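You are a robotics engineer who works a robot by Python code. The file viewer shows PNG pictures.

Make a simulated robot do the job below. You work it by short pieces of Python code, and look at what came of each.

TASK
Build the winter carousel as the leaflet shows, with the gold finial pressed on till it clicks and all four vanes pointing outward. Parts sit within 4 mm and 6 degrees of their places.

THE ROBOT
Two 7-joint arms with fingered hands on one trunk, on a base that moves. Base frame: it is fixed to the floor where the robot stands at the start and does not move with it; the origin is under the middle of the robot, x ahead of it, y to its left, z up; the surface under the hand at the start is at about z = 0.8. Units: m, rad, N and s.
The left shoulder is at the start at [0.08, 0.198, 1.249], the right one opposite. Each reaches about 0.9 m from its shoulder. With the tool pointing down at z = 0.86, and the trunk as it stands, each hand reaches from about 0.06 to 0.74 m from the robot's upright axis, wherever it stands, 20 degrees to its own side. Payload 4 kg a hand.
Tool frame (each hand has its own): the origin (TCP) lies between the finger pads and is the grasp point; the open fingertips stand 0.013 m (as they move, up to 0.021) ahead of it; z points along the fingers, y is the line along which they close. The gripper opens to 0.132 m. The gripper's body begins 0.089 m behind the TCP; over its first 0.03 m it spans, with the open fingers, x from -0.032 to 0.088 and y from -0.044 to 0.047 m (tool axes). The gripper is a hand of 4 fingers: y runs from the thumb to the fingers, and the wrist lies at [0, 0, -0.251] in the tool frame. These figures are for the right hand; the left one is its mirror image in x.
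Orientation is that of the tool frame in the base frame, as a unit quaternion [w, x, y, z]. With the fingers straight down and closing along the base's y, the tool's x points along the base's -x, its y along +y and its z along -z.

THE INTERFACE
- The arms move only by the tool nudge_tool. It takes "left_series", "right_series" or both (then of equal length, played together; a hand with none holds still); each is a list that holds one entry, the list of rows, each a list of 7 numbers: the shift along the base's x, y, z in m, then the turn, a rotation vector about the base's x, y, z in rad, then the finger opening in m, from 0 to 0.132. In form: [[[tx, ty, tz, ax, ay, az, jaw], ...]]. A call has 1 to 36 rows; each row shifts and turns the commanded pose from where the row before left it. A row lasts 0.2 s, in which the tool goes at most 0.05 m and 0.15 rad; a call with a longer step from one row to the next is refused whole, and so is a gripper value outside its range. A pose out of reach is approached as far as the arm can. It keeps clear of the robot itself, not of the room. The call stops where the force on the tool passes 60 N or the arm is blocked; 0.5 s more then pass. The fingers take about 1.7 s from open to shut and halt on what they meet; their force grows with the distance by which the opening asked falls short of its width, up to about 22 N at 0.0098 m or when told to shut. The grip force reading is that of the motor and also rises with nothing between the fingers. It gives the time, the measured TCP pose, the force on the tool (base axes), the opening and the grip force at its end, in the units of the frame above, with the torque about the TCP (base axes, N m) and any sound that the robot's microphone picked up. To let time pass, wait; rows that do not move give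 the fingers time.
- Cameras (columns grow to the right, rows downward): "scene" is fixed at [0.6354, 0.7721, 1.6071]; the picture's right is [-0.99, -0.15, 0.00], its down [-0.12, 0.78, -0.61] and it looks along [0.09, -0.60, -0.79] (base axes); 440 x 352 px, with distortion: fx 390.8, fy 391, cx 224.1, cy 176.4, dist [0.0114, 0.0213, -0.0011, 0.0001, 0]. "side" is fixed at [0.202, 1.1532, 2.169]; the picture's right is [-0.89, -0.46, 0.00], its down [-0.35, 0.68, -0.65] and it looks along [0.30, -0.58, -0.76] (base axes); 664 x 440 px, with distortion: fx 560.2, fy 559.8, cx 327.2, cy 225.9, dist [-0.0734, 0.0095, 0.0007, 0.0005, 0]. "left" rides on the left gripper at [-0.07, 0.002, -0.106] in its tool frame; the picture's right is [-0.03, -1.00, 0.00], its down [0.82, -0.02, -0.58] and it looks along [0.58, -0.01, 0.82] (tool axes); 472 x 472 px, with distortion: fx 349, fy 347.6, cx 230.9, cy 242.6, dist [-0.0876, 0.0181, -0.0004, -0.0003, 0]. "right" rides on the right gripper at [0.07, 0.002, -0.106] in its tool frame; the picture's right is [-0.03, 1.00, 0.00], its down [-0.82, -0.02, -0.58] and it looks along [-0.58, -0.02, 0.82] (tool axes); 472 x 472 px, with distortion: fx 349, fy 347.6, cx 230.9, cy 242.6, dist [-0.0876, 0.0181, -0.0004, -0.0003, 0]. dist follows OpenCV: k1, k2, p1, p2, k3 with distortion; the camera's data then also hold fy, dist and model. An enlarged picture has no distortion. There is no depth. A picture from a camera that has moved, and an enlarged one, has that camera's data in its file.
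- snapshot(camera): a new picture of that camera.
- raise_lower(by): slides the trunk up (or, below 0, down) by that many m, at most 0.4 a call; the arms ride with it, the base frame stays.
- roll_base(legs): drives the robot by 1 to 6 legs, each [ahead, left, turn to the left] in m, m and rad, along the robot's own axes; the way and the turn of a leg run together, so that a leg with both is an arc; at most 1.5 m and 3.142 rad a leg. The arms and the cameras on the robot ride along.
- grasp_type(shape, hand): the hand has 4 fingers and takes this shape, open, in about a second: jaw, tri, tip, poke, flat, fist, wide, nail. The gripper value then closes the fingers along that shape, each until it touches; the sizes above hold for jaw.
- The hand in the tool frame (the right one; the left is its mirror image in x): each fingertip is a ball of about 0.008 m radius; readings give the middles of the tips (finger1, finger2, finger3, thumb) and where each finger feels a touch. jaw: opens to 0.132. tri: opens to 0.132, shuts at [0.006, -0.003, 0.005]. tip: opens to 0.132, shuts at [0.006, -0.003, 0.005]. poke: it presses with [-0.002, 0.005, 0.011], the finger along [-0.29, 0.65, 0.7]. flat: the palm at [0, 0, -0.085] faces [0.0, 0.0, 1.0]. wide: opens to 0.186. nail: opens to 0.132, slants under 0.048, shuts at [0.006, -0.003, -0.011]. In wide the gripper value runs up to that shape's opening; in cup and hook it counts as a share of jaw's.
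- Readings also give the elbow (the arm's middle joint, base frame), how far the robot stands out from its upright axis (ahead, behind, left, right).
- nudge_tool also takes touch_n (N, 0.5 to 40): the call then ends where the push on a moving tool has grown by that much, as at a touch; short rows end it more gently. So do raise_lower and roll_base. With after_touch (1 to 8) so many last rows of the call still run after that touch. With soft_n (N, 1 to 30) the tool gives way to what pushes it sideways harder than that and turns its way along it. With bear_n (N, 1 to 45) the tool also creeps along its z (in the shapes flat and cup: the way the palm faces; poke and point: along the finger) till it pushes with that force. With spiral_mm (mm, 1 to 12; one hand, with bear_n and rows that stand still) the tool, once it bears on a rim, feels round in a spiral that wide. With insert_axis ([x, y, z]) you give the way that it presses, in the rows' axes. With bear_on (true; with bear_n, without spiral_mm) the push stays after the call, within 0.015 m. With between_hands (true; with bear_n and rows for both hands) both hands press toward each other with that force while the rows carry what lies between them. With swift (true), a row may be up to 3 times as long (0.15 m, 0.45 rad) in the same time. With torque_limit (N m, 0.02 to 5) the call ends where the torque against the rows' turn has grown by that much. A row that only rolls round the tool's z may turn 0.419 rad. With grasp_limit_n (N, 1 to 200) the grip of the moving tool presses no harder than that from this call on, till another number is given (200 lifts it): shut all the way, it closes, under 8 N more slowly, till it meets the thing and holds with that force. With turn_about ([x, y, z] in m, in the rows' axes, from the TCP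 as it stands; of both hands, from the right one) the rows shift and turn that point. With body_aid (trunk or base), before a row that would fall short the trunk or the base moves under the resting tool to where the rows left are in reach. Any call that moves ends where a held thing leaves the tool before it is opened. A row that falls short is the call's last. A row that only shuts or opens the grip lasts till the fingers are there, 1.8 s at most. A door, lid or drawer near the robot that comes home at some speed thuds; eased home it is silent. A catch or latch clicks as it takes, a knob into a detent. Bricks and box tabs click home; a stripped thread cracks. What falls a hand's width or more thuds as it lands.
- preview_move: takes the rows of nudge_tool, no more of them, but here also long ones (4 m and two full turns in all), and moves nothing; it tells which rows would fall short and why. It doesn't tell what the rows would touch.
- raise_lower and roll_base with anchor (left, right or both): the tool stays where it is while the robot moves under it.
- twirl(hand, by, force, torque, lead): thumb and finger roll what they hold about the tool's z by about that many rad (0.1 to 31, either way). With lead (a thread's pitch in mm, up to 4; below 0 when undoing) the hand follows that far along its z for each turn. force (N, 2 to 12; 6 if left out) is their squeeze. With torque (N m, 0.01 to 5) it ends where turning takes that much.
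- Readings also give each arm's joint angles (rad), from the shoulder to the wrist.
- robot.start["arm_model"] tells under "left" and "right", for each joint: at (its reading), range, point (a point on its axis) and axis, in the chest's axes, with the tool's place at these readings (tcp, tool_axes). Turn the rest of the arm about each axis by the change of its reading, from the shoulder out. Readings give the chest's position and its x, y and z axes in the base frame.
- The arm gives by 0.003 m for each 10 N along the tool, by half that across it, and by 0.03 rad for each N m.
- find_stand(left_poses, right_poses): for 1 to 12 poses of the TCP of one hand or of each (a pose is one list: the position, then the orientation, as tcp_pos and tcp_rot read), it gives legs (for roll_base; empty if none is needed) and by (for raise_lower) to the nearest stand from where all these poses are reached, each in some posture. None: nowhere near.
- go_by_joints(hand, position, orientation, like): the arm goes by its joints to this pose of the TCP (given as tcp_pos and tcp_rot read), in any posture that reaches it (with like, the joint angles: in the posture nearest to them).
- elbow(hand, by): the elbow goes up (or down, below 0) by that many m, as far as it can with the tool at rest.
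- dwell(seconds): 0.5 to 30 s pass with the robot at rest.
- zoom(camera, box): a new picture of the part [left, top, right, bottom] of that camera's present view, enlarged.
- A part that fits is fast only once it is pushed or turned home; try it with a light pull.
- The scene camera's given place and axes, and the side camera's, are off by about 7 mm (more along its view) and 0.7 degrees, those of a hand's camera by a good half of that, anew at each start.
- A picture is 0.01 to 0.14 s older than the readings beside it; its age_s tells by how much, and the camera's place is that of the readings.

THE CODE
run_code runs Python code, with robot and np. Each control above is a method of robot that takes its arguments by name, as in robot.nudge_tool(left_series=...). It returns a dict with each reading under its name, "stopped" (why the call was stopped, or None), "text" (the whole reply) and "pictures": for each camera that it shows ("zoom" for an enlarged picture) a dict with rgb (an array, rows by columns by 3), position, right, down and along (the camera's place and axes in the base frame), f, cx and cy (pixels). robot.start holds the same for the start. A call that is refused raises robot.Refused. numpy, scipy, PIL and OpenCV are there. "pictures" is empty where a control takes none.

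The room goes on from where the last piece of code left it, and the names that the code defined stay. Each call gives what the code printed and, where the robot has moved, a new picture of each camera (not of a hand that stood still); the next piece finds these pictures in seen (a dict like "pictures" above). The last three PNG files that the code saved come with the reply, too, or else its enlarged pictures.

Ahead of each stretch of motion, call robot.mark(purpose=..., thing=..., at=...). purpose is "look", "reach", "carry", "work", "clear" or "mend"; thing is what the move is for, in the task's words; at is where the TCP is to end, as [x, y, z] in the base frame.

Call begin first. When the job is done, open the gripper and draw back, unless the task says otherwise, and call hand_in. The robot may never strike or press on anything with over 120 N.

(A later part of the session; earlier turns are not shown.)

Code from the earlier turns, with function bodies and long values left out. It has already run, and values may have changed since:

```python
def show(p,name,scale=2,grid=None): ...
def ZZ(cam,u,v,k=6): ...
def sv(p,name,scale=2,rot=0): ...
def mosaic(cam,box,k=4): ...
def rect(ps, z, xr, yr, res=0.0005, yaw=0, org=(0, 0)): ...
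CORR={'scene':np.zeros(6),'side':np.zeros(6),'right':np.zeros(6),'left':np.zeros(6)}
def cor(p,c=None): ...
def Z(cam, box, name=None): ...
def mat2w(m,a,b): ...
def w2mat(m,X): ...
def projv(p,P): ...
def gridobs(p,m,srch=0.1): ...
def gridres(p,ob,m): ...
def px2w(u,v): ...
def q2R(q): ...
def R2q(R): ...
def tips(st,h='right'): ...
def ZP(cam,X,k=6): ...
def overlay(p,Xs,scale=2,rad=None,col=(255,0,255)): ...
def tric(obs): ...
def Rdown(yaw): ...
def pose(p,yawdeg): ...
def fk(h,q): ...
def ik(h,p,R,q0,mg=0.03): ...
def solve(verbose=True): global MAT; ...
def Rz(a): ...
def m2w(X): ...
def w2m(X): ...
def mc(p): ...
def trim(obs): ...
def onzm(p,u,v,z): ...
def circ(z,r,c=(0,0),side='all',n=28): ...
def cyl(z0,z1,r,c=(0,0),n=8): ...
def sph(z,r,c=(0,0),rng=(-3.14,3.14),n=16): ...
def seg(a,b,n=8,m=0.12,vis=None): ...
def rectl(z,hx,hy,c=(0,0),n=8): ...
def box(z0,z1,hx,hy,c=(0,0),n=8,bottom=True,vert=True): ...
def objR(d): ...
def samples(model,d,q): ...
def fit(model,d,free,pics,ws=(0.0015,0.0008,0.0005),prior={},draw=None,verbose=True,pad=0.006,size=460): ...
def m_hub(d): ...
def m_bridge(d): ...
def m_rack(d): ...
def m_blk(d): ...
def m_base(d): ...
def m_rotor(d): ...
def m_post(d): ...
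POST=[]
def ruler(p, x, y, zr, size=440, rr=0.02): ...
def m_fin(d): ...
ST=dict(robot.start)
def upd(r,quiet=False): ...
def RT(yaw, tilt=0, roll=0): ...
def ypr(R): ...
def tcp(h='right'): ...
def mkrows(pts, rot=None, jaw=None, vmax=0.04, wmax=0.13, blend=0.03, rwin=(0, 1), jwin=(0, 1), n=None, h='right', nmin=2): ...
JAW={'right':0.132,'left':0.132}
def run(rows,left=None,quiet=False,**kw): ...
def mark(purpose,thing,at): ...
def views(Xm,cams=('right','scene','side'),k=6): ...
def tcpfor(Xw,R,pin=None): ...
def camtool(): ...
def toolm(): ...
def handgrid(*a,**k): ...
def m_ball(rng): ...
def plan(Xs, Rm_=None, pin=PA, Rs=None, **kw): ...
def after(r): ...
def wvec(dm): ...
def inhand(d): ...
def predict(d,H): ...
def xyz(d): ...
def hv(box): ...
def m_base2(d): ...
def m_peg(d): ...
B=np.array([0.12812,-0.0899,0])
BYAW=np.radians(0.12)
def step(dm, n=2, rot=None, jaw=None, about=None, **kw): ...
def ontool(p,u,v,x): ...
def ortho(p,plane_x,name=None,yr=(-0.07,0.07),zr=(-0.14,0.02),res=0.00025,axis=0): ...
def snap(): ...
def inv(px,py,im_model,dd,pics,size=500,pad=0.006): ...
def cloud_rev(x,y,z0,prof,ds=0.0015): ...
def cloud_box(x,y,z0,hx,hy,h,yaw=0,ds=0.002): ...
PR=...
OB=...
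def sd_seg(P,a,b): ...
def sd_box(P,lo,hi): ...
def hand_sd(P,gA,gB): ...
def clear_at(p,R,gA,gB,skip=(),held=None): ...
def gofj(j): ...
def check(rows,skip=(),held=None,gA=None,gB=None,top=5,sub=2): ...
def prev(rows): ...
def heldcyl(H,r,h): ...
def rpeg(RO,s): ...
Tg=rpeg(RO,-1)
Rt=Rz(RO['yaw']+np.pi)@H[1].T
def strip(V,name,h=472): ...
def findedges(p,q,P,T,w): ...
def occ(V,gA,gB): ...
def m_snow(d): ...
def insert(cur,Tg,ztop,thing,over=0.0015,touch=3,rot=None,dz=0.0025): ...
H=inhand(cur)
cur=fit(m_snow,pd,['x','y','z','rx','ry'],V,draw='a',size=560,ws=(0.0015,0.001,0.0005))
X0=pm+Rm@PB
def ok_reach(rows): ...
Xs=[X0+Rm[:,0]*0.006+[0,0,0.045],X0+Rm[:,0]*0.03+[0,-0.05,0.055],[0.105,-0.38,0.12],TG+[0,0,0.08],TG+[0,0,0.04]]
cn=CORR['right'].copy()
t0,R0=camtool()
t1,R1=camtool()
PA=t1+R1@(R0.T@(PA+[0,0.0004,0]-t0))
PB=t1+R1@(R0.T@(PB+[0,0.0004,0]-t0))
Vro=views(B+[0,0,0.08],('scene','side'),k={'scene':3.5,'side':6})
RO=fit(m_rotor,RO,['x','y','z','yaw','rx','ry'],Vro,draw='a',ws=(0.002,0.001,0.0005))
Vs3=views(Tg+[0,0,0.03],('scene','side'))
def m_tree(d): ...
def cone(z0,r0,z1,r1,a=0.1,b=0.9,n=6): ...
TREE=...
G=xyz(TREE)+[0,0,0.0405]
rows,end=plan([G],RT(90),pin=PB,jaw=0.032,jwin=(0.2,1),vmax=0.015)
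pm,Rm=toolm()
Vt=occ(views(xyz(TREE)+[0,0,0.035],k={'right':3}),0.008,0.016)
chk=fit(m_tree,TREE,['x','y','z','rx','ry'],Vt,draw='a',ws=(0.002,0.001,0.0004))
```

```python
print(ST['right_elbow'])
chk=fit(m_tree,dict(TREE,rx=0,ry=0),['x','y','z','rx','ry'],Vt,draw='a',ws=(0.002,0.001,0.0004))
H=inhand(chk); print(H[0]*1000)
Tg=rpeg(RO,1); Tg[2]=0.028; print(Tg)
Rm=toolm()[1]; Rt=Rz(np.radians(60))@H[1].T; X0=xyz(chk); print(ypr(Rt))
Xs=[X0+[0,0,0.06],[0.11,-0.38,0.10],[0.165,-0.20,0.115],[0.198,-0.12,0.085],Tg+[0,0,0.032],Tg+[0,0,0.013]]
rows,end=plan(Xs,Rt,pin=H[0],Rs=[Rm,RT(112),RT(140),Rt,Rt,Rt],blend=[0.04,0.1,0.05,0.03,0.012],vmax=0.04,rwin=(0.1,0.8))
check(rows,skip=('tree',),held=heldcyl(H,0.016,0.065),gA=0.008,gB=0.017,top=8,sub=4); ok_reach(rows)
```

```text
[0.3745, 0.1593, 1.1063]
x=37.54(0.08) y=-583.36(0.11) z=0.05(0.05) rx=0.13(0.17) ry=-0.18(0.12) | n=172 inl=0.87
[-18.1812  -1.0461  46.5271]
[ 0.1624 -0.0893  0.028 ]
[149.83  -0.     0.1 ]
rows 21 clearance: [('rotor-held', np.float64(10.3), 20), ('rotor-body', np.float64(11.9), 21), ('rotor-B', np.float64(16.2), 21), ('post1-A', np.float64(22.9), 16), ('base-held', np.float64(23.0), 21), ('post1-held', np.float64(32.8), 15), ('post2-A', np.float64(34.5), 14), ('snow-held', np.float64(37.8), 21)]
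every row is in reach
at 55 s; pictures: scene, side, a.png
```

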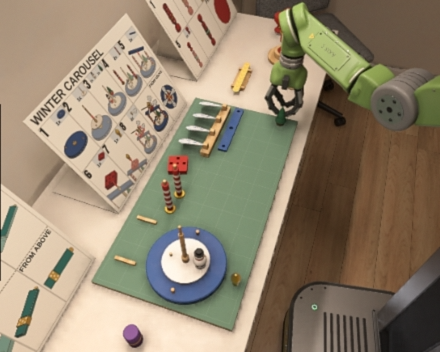

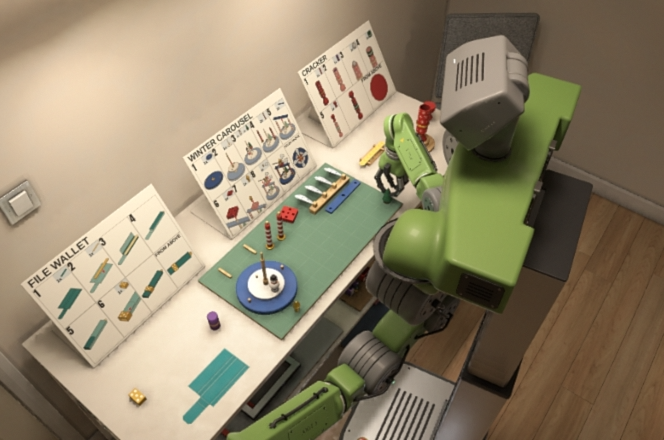

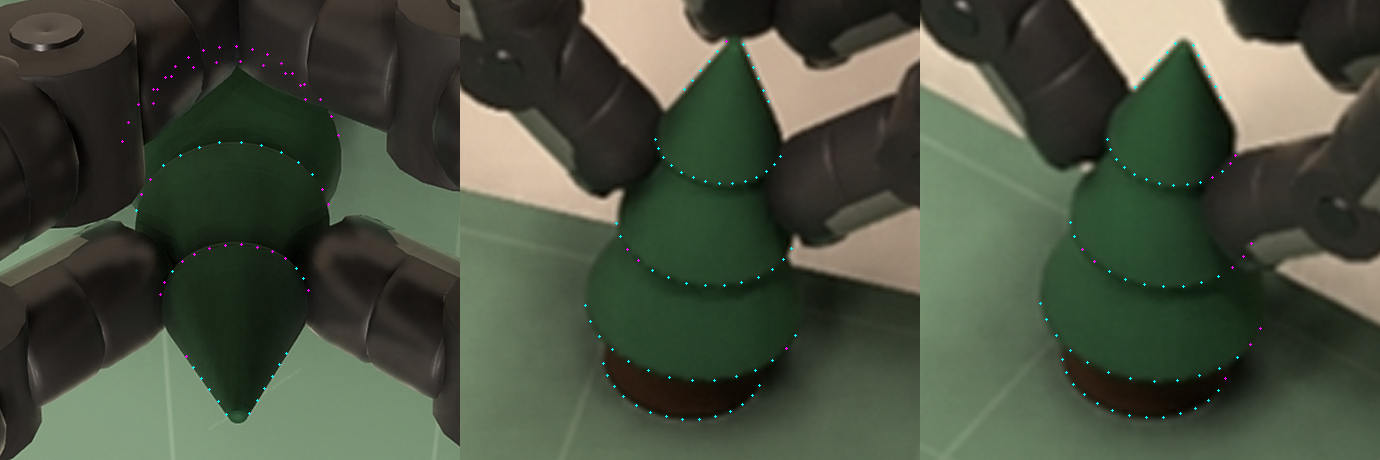

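```python
mark('carry','tree',end)
r=run(rows); print(ST['right_fingertips'],ST['right_touch']); snap(); handgrid(add=False)
pd=predict(TREE,H); print('pred',xyz(pd)*1000)
V=occ(views(xyz(pd)+[0,0,0.025],k={'right':2.5}),0.008,0.016)
cur=fit(m_tree,pd,['x','y','z','rx','ry'],V,draw='a',size=560,ws=(0.002,0.001,0.0005))
print('offset',(xyz(cur)-Tg)*1000)
```

```text
t=59.5 stopped: None | tcp [0.8173 0.4136 0.8991] ypr [140.01   0.07   0.15] F [0.3, 0.8, -0.3] w 0.0038 g 10.0 | right joints allow a turn about the tool's z of: [4.189, -1.92]
[[0.0175, 0.0057, 0.0047], [-0.0178, 0.013, 0.0043], [-0.0187, -0.015, 0.0039], [0.0186, -0.0047, 0.0054]] [None, [-0.0183, 0.0075, 0.0045], [-0.0195, -0.0086, 0.0052], None]
grid n 36 med 0.007 dc [ 1.6832 -0.7537 -0.3142  1.4174 -0.8563 -1.0799]
tool by grid - by reading (mm) [ 0.1787 -0.954  -0.0772] ypr(mat) [150.    -0.13   0.13]
pred [162.0512 -88.4046  40.2152]
x=162.15(0.08) y=-88.57(0.07) z=40.80(0.05) rx=-0.32(0.10) ry=0.07(0.14) | n=161 inl=0.85
offset [-0.2984  0.7363 12.8028]
at 59 s; pictures: scene, right, side, a.png
```

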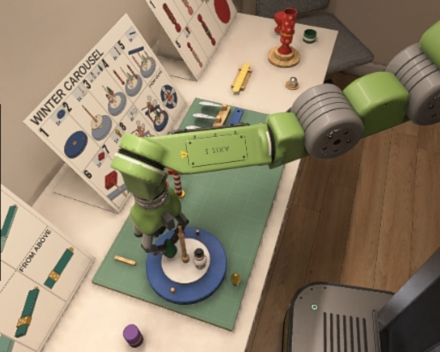

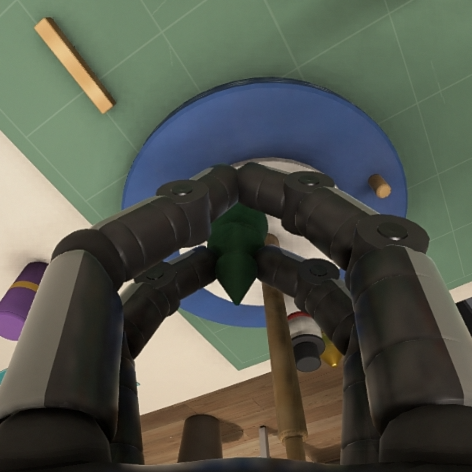

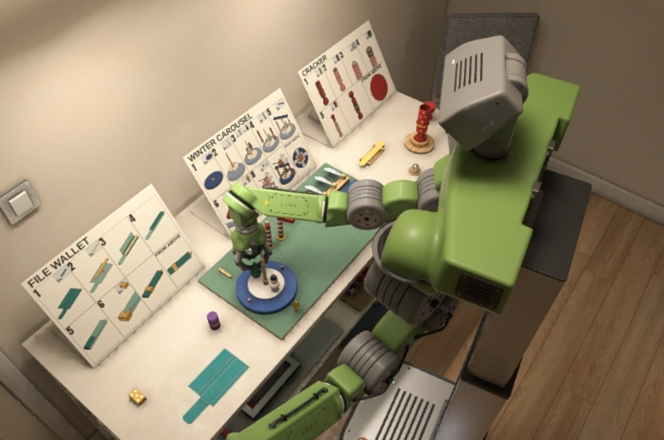

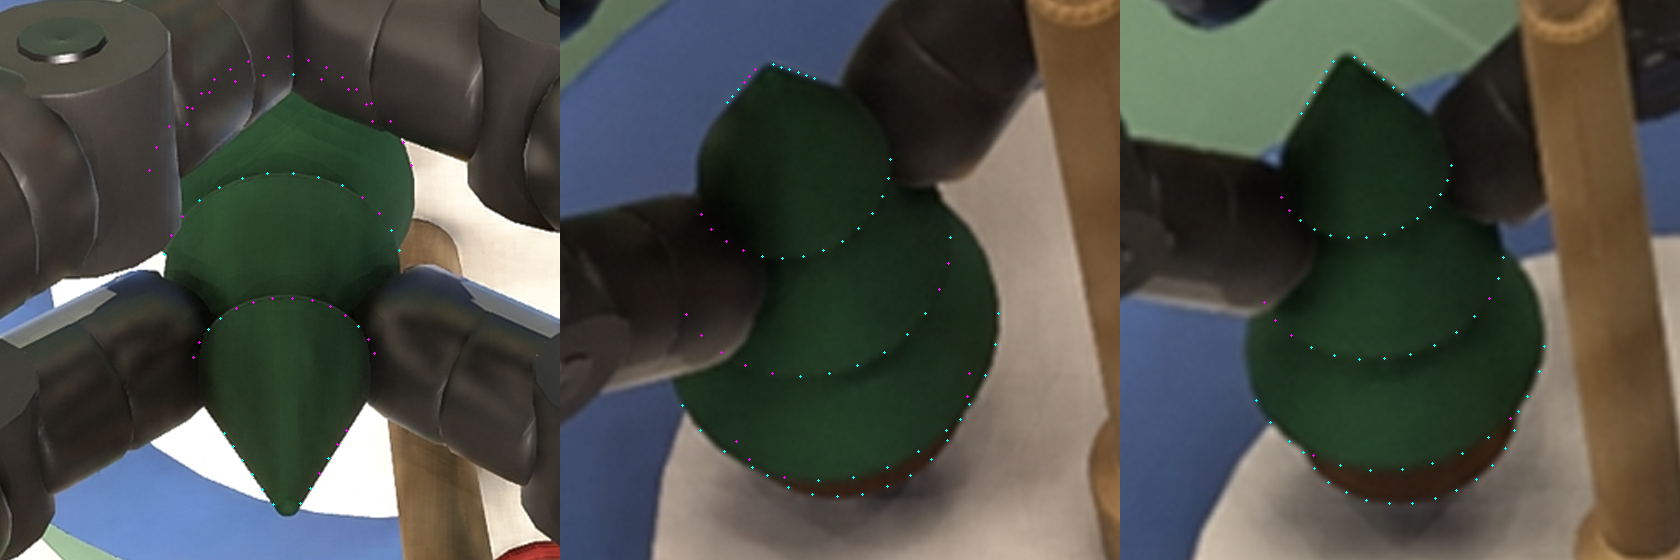

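```python
H=inhand(cur)
r=insert(cur,Tg,0.0365,'tree',over=0.001); print(ST['right_touch']); snap(); handgrid(add=False)
pd=predict(TREE,H); print('pred',xyz(pd)*1000)
V=occ(views(xyz(pd)+[0,0,0.025],k={'right':2.5}),0.008,0.016)
cur=fit(m_tree,pd,['x','y','z','rx','ry'],V,draw='a',size=500,ws=(0.0015,0.001,0.0005))
print('offset',(xyz(cur)-Tg)*1000)
```

```text
t=61.4 stopped: None | tcp [0.8191 0.4131 0.8867] ypr [140.01   0.07   0.15] F [-1.0, -0.7, 0.9] w 0.0038 g 10.4 | right joints allow a turn about the tool's z of: [4.189, -1.92]
[None, [-0.0178, 0.0079, 0.005], [-0.0187, -0.0084, 0.0051], None]
grid n 33 med 0.009 dc [ 1.5498 -0.3437  0.6309  0.0797 -0.0058 -2.0488]
tool by grid - by reading (mm) [-0.9579 -1.4186 -0.671 ] ypr(mat) [150.01  -0.1    0.11]
pred [162.8595 -89.1926  27.8184]
x=162.89(0.09) y=-89.36(0.07) z=27.91(0.05) rx=-0.55(0.10) ry=0.01(0.14) | n=151 inl=0.86
offset [ 0.4414 -0.06   -0.0922]
at 61 s; pictures: scene, right, side, a.png
```

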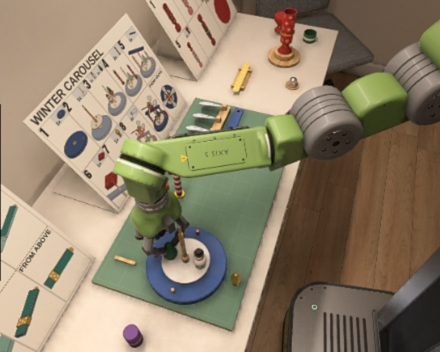

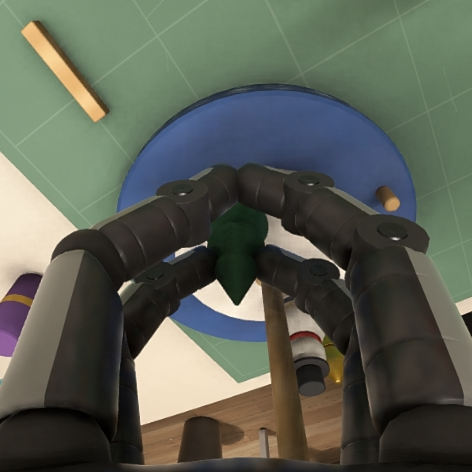

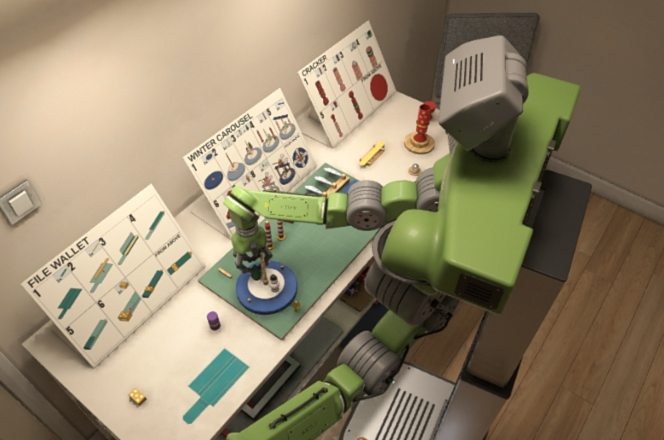

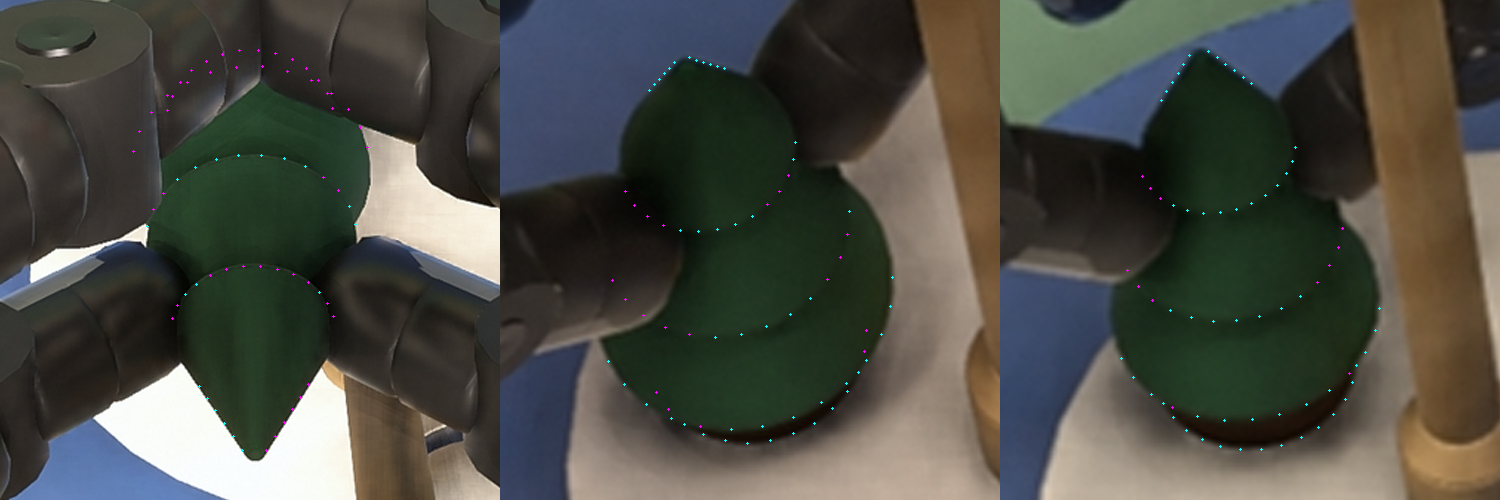

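```python
OB['tree']=cloud_rev(Tg[0],Tg[1],0.028,PR['tree'])
pm,Rm=toolm(); X0=pm+Rm@PA; G=xyz(POST[0])+[0,0,0.092]; Rp=RT(120)
Xs=[X0+Rm[:,0]*0.005+[0,0,0.04],X0+Rm[:,0]*0.04+[0,0,0.085],G+[0,0,0.06],G+[0,0,0.04]]
rows,end=plan(Xs,Rp,pin=PA,Rs=[Rm,Rm,Rp,Rp],blend=[0.02,0.03,0.02],jaw=(0.034,0.034),rwin=(0.25,0.85),vmax=0.035)
JAW['right']=0.034; check(rows,top=6,sub=3); JAW['right']=0.0
if ok_reach(rows):
    mark('clear','tree',tcp()[0]); r=run([[0,0,0,0,0,0,0.034]])
    mark('reach','striped post',end); r=run(rows); snap(); handgrid(add=False)
    V=occ(views(xyz(POST[0])+[0,0,0.07],k={'right':2.5}),0.024,0.024)
    chk=fit(m_post,POST[0],['x','y'],V,draw='a',size=500)
    pm,Rm=toolm(); print('pinch - target (tool axes)',((pm+Rm@PA-G)@Rm)*1000)
```

```text
rows 11 clearance: [('tree-B', np.float64(5.5), 1), ('rotor-body', np.float64(11.7), 1), ('post1-A', np.float64(14.4), 11), ('rotor-B', np.float64(17.1), 1), ('tree-A', np.float64(24.6), 1), ('post2-A', np.float64(29.3), 11)]
every row is in reach
t=62.4 stopped: None | tcp [0.8186 0.4124 0.8842] ypr [140.01   0.07   0.15] F [0.5, -0.4, -0.1] w 0.0338 g 0.0 | right joints allow a turn about the tool's z of: [4.189, -1.92]
t=64.9 stopped: None | tcp [0.8363 0.3095 0.9479] ypr [110.27  -0.     0.  ] F [0.2, -0.2, 0.2] w 0.0338 g 0.1 | right joints allow a turn about the tool's z of: [4.189, -2.094]
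grid n 59 med 0.023 dc [ 0.6153 -1.0635 -1.7321  1.2019  0.151  -0.7209]
tool by grid - by reading (mm) [-1.4002 -0.1813  0.679 ] ypr(mat) [120.27  -0.07  -0.06]
x=221.03(0.03) y=-212.17(0.03) | n=225 inl=0.86
pinch - target (tool axes) [  0.4104  -0.604  -38.7783]
at 65 s; pictures: scene, right, side, a.png
```

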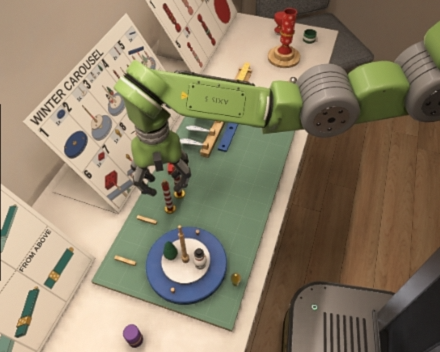

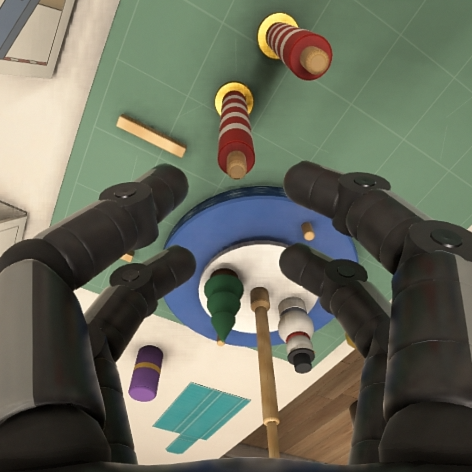

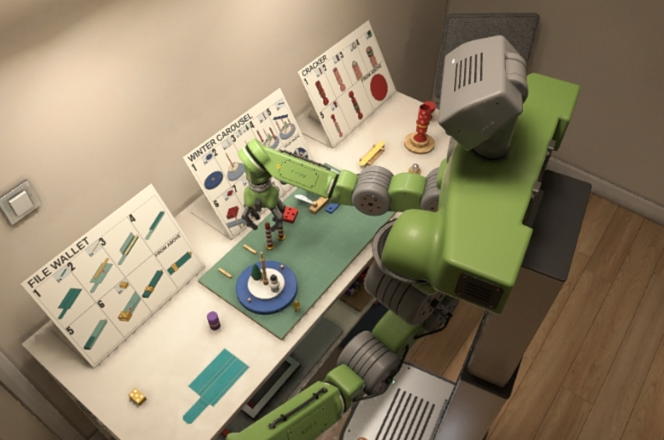

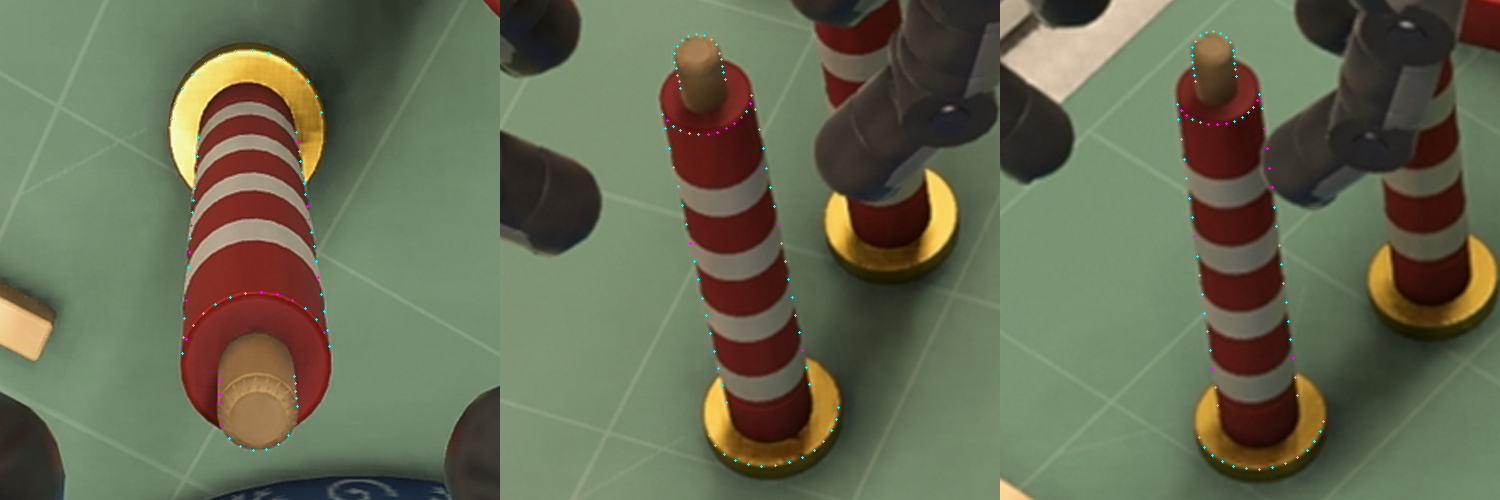

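```python
def grasp(G,R,pin,thing,jaw,limit=10,tol=0.0007,close=0.0,skip=()):
    rows,end=plan([G],R,pin=pin,jaw=jaw,jwin=(0.2,1),vmax=0.015)
    check(rows,top=4,skip=skip); mark('reach',thing,end)
    run(rows); snap(); handgrid(add=False)
    pm,Rm=toolm(); e=pm+Rm@pin-G; print('pinch - target (tool axes)',(e@Rm)*1000)
    pre=[]
    if np.hypot(e[0],e[1])>tol: pre=step([-e[0],-e[1],0],1)
    r=run(pre+[[0,0,0,0,0,0,close]],grasp_limit_n=limit); print(ST['right_fingertips'],ST['right_touch'])
    snap(); handgrid(add=False); return r
POST[0]=dict(chk,rx=0,ry=0); G=xyz(POST[0])+[0,0,0.092]
r=grasp(G,Rp,PA+[0,0.0003,0],'striped post',0.028)
V=occ(views(xyz(POST[0])+[0,0,0.06],k={'right':2.2}),0.016,0.008)
chk=fit(m_post,POST[0],['x','y','z','rx','ry'],V,draw='a',size=500,ws=(0.002,0.001,0.0005))
H=inhand(chk); print(H[0]*1000)
```

```text
rows 4 clearance: [('post1-A', np.float64(3.4), 4), ('post2-A', np.float64(22.3), 4), ('post1-B', np.float64(25.3), 4), ('post2-B', np.float64(58.1), 4)]
t=66.2 stopped: None | tcp [0.834  0.311  0.9087] ypr [109.79   0.06   0.32] F [0.1, -0.8, 0.2] w 0.0264 g 0.1 | right joints allow a turn about the tool's z of: [4.014, -2.269]
grid n 43 med 0.022 dc [ 1.4441 -0.4187 -0.4918  1.7919  1.4169  0.5765]
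tool by grid - by reading (mm) [ 0.0102 -1.4413  0.3736] ypr(mat) [119.74  -0.12   0.27]
pinch - target (tool axes) [0.0781 0.9651 0.715 ]
t=67.5 stopped: None | tcp [0.836  0.3111 0.9099] ypr [109.79  -0.04   0.25] F [-0.4, -0.5, 1.0] w 0.0061 g 1.5 | right joints allow a turn about the tool's z of: [4.014, -2.269]
[[0.0181, 0.0165, 0.0057], [-0.0177, 0.0089, 0.0061], [-0.0181, -0.0093, 0.0064], [0.0179, -0.0137, 0.0062]] [[0.0193, 0.0092, 0.006], None, None, [0.0175, -0.0078, 0.0055]]
grid n 39 med 0.013 dc [ 0.3993  0.0834 -0.1457  0.7928 -0.5271 -1.3934]
tool by grid - by reading (mm) [-1.181  -0.7103 -0.113 ] ypr(mat) [119.73  -0.19   0.22]
x=220.90(0.05) y=-212.16(0.04) z=0.28(0.08) rx=0.38(0.04) ry=-0.33(0.03) | n=193 inl=0.83
[18.3845 -0.1934 97.3285]
at 67 s; pictures: scene, right, side, a.png
```

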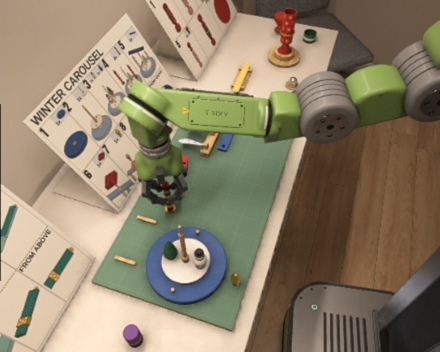

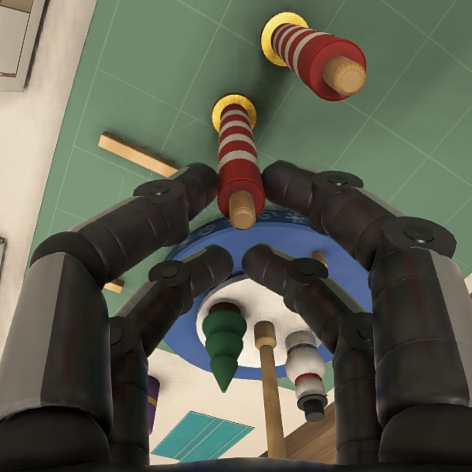

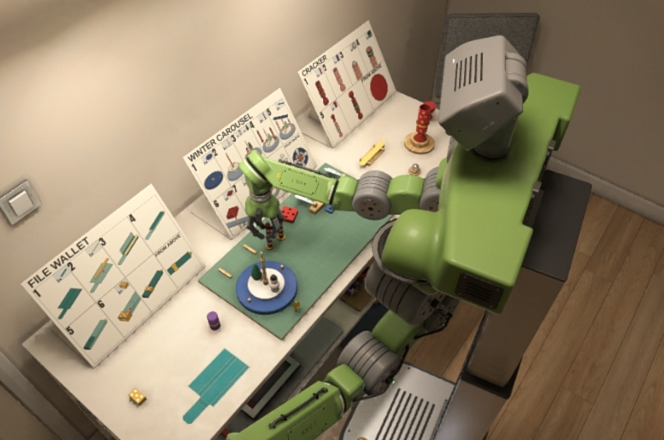

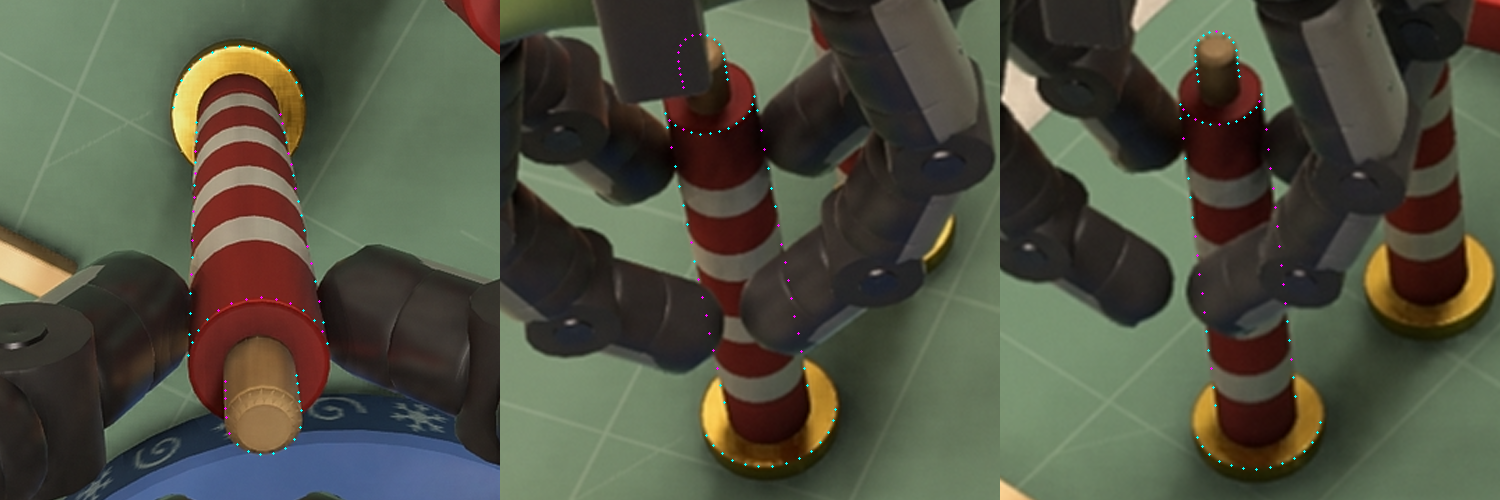

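```python
r=upd(robot.dwell(seconds=0.5)); print(ST['right_fingertips'],ST['right_touch'])
snap(); handgrid(add=False)
V=occ(views(xyz(POST[0])+[0,0,0.06],k={'right':2.2}),0.016,0.008)
chk=fit(m_post,chk,['x','y','z','rx','ry'],V,ws=(0.002,0.001,0.0005))
H=inhand(chk); print(H[0]*1000)
Tg=B+Rz(BYAW)@np.array([0,0.071,0.018]); print(Tg)
Rm=toolm()[1]; Rt=H[1].T.copy(); Rt=Rz(np.radians(120-ypr(Rt)[0]))@Rt; X0=xyz(chk); print(ypr(Rt))
Xs=[X0+[0,0,0.045],[0.225,-0.08,0.055],[0.17,0.0,0.055],Tg+[0,0,0.036],Tg+[0,0,0.021]]
rows,end=plan(Xs,Rt,pin=H[0],blend=[0.03,0.06,0.04,0.012],vmax=0.03,rwin=(0.1,0.8))
check(rows,skip=('post1',),held=heldcyl(H,0.0126,0.12),gA=0.016,gB=0.008,top=8,sub=4); ok_reach(rows)
```

```text
t=68.0 stopped: None | tcp [0.836  0.311  0.9097] ypr [109.79   0.06   0.32] F [-0.7, 0.5, 0.0] w 0.0066 g 9.9 | 
[[0.0175, 0.0154, 0.0056], [-0.0187, 0.0068, 0.0035], [-0.0175, -0.0051, 0.0038], [0.0175, -0.0119, 0.0047]] [[0.0191, 0.0089, 0.0046], None, None, [0.0181, -0.0054, 0.0048]]
grid n 39 med 0.013 dc [ 0.3724  0.0942 -0.1466  0.7463 -0.5225 -1.3785]
tool by grid - by reading (mm) [-1.2033 -0.6659 -0.1788] ypr(mat) [119.73  -0.17   0.23]
x=221.24(0.05) y=-211.77(0.04) z=0.82(0.08) rx=0.73(0.04) ry=-0.67(0.04) | n=192 inl=0.84
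[18.2057 -0.7374 96.5174]
[ 0.128  -0.0189  0.018 ]
[120.    -0.47   1.18]
rows 14 clearance: [('base-held', np.float64(5.0), 14), ('rotor-held', np.float64(12.7), 14), ('post2-A', np.float64(23.1), 1), ('post2-held', np.float64(23.2), 1), ('slats-held', np.float64(27.9), 2), ('tree-held', np.float64(28.3), 8), ('rotor-B', np.float64(34.1), 7), ('rotor-A', np.float64(36.2), 9)]
every row is in reach
at 68 s; pictures: scene, side, 643_zoom.png, 644_zoom.png, 645_zoom.png
```

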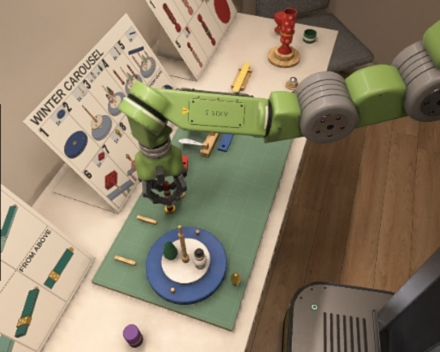

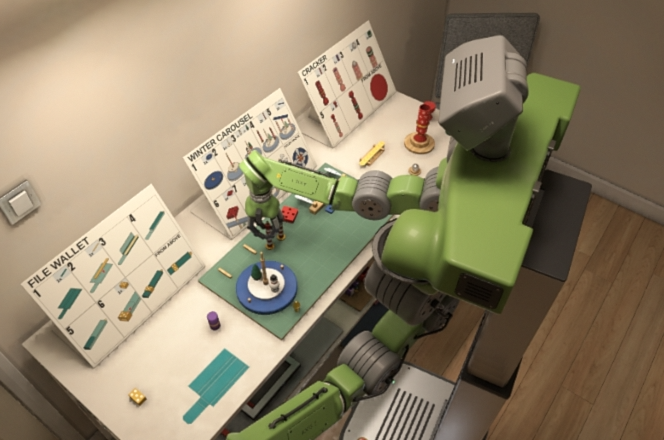

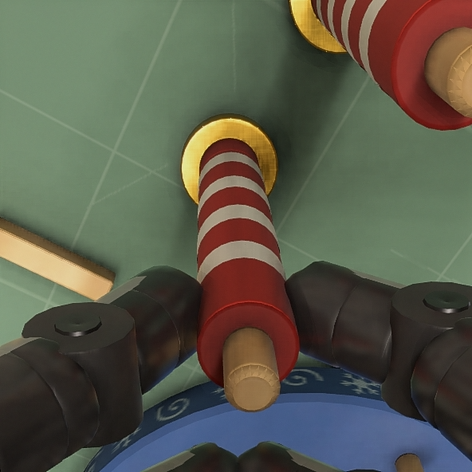

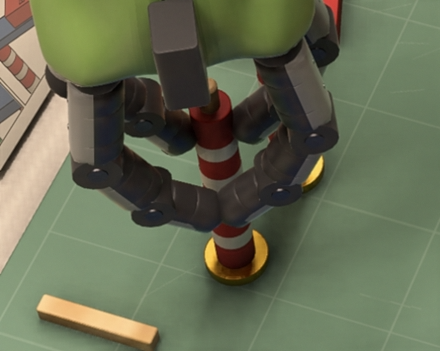

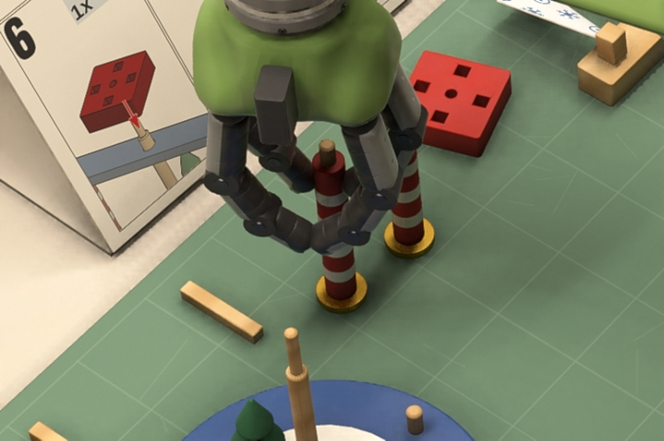

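```python
Rt=RT(120,-0.2,0.6)
rows,end=plan(Xs,Rt,pin=H[0],blend=[0.03,0.06,0.04,0.012],vmax=0.03,rwin=(0.1,0.8))
mark('carry','striped post',end)
r=run(rows); print(ST['right_fingertips'],ST['right_touch']); snap(); handgrid(add=False)
pd=predict(POST[0],H); print('pred',xyz(pd)*1000)
V=occ(views(xyz(pd)+[0,0,0.05],k={'right':2.2,'scene':5}),0.016,0.008)
cur=fit(m_post,pd,['x','y','z','rx','ry'],V,draw='a',size=560,ws=(0.003,0.002,0.001,0.0005))
print('offset',(xyz(cur)-Tg)*1000)
```

```text
t=71.4 stopped: None | tcp [0.7758 0.5172 0.9483] ypr [110.2    0.11   0.64] F [0.2, 0.3, 0.6] w 0.0065 g 10.0 | right joints allow a turn about the tool's z of: [3.665, -2.618]
[[0.0175, 0.0154, 0.0056], [-0.0185, 0.0048, 0.004], [-0.0175, -0.0051, 0.0038], [0.0175, -0.0119, 0.0047]] [[0.0191, 0.0097, 0.005], None, None, [0.0183, -0.0061, 0.0051]]
grid n 14 med 0.013 dc [ 0.7465 -0.2321  0.2863  0.0308  0.9635 -0.9706]
tool by grid - by reading (mm) [ 0.6477 -0.934  -0.0591] ypr(mat) [120.22   0.04   0.56]
pred [128.1065 -19.0037  39.4712]
x=128.00(0.05) y=-19.13(0.05) z=39.46(0.10) rx=0.66(0.04) ry=-0.14(0.04) | n=141 inl=0.78
offset [ 0.0257 -0.2341 21.4596]
at 71 s; pictures: scene, right, side, a.png
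```

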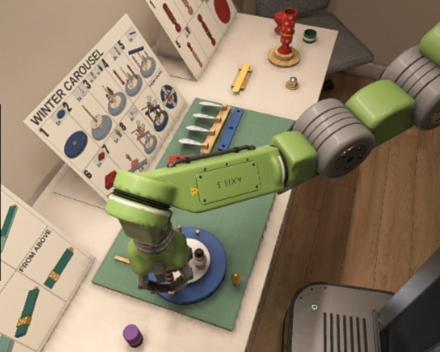

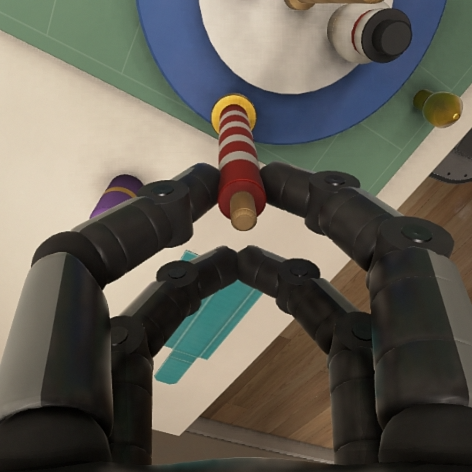

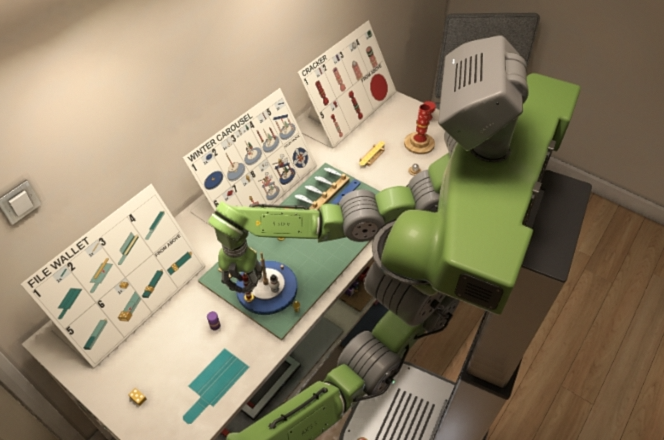

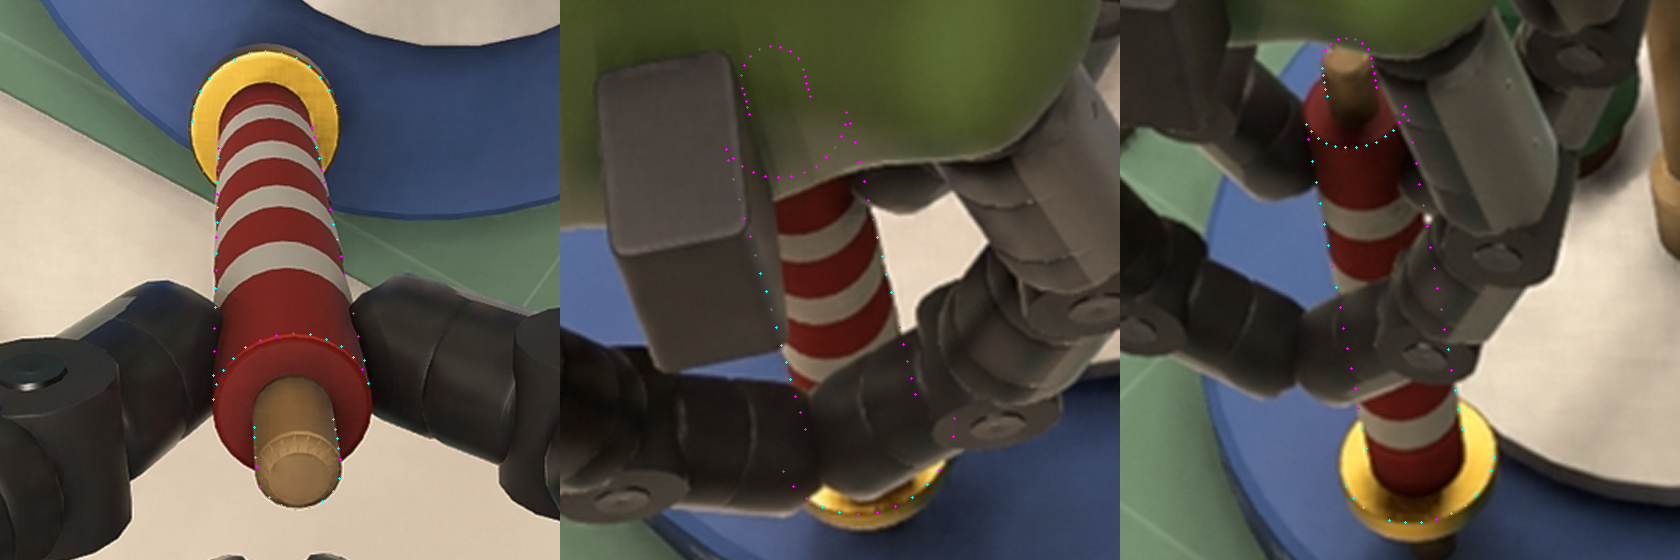

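```python
H=inhand(cur)
r=insert(cur,Tg,0.034,'striped post',over=0.001,rot=[-cur['rx'],-cur['ry'],0]); print(ST['right_touch']); snap(); handgrid(add=False)
pd=predict(POST[0],H); print('pred',xyz(pd)*1000)
V=occ(views(xyz(pd)+[0,0,0.05],k={'right':2.2,'scene':5}),0.016,0.008)
cur=fit(m_post,pd,['x','y','z','rx','ry'],V,draw='a',size=500,ws=(0.003,0.002,0.001,0.0005))
print('offset',(xyz(cur)-Tg)*1000)
```

```text
t=73.7 stopped: None | tcp [0.7786 0.5188 0.9253] ypr [110.37  -0.43   0.82] F [0.3, -1.0, 1.8] w 0.0065 g 10.1 | right joints allow a turn about the tool's z of: [3.665, -2.618]
[[0.0198, 0.0094, 0.0051], None, None, [0.0175, -0.0067, 0.0061]]
grid n 11 med 0.01 dc [ 0.5948 -0.765   0.1636  0.4279  0.6554 -0.8503]
tool by grid - by reading (mm) [-1.1064 -0.9801  1.3586] ypr(mat) [120.22  -0.6    0.7 ]
pred [129.0595 -18.1822  18.0881]
x=128.43(0.05) y=-18.77(0.05) z=18.37(0.14) rx=-0.30(0.04) ry=0.07(0.04) | n=128 inl=0.79
offset [0.4586 0.1272 0.3746]
at 74 s; pictures: scene, right, side, a.png
```

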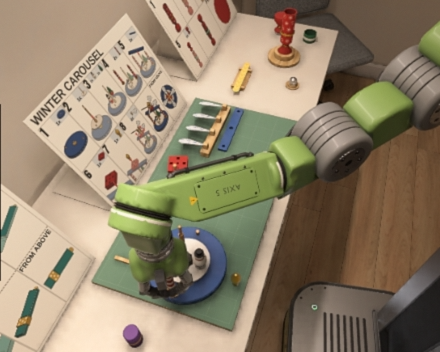

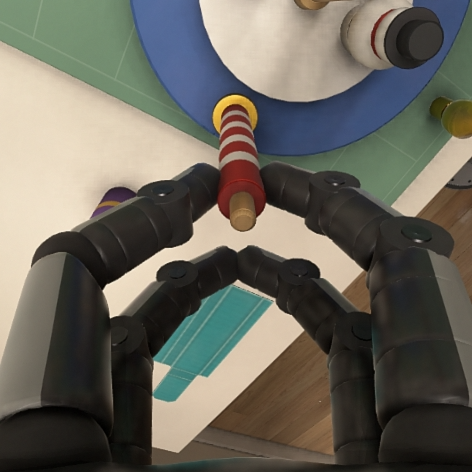

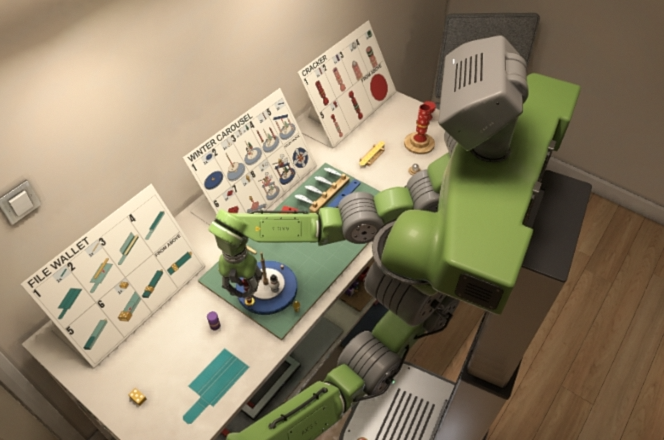

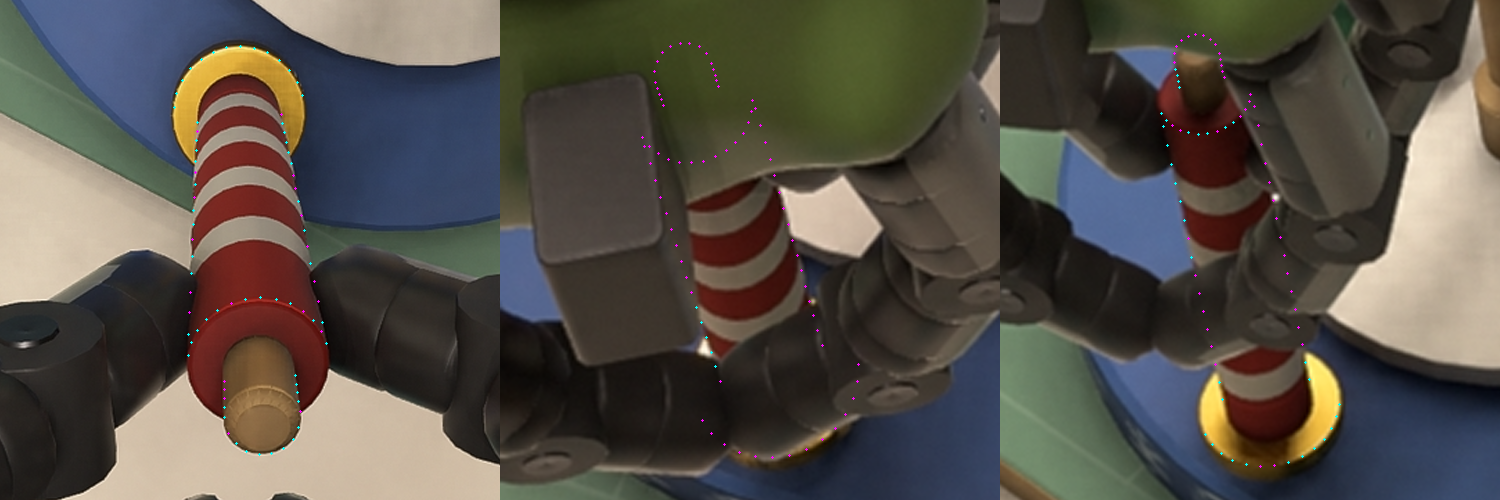

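```python
OB['post1']=cloud_rev(Tg[0],Tg[1],0.018,PR['post']); TgL=Tg.copy()
pm,Rm=toolm(); X0=pm+Rm@PA; G=xyz(POST[1])+[0,0,0.092]; Rp=RT(92)
Xs=[X0+[0,0,0.05],[0.21,-0.04,0.165],G+[0.004,0.03,0.07],G+[0,0,0.04]]
rows,end=plan(Xs,Rp,pin=PA,Rs=[Rm,Rm,Rp,Rp],blend=[0.018,0.06,0.03],jaw=(0.034,0.034),rwin=(0.25,0.85),vmax=0.04)
JAW['right']=0.034; check(rows,top=6,sub=3); JAW['right']=0.0; ok_reach(rows)
```

```text
rows 12 clearance: [('post1-A', np.float64(5.2), 1), ('post2-A', np.float64(14.3), 12), ('post1-B', np.float64(16.8), 4), ('rotor-B', np.float64(30.6), 7), ('rotor-A', np.float64(32.3), 5), ('post2-B', np.float64(32.7), 12)]
every row is in reach
at 74 s; pictures: scene, side
```

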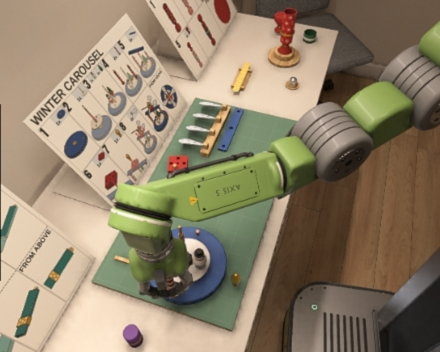

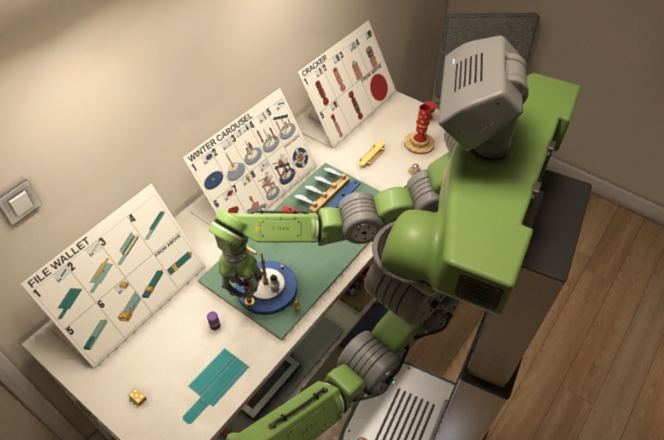

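```python
mark('clear','striped post',tcp()[0]); r=run([[0,0,0,0,0,0,0.034]])
mark('reach','second striped post',end); r=run(rows); snap(); handgrid(add=False)
V=occ(views(xyz(POST[1])+[0,0,0.07],k={'right':2.5}),0.024,0.024)
chk=fit(m_post,POST[1],['x','y'],V,draw='a',size=500)
pm,Rm=toolm(); print('pinch - target (tool axes)',((pm+Rm@PA-G)@Rm)*1000)
V=views(TgL+[0,0,0.06],('scene','side'),k={'scene':5})
PL=fit(m_post,dict(cur,rx=0,ry=0),['x','y','z','rx','ry'],V,draw='b',size=500,prior={'z':0.0003})
```

```text
t=75.2 stopped: None | tcp [0.7782 0.5178 0.9253] ypr [110.37  -0.43   0.82] F [0.1, -0.4, 0.0] w 0.0332 g 0.1 | right joints allow a turn about the tool's z of: [3.665, -2.618]
t=78.0 stopped: None | tcp [0.8303 0.2646 0.9482] ypr [81.89  0.13  0.5 ] F [-0.1, 0.7, -0.2] w 0.0333 g 0.0 | right joints allow a turn about the tool's z of: [4.014, -2.618]
grid n 104 med 0.024 dc [-0.4068  0.4082 -0.0283  0.1594 -1.521   0.1162]
tool by grid - by reading (mm) [-0.9434 -0.8627  0.3943] ypr(mat) [91.77  0.07  0.41]
x=216.76(0.02) y=-260.25(0.04) | n=191 inl=0.86
pinch - target (tool axes) [  0.9176   1.4801 -38.7381]
x=127.95(0.11) y=-18.45(0.11) z=18.60(0.28) rx=0.05(0.05) ry=0.02(0.05) | n=161 inl=0.92
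at 78 s; pictures: scene, right, side, a.png, b.png
```

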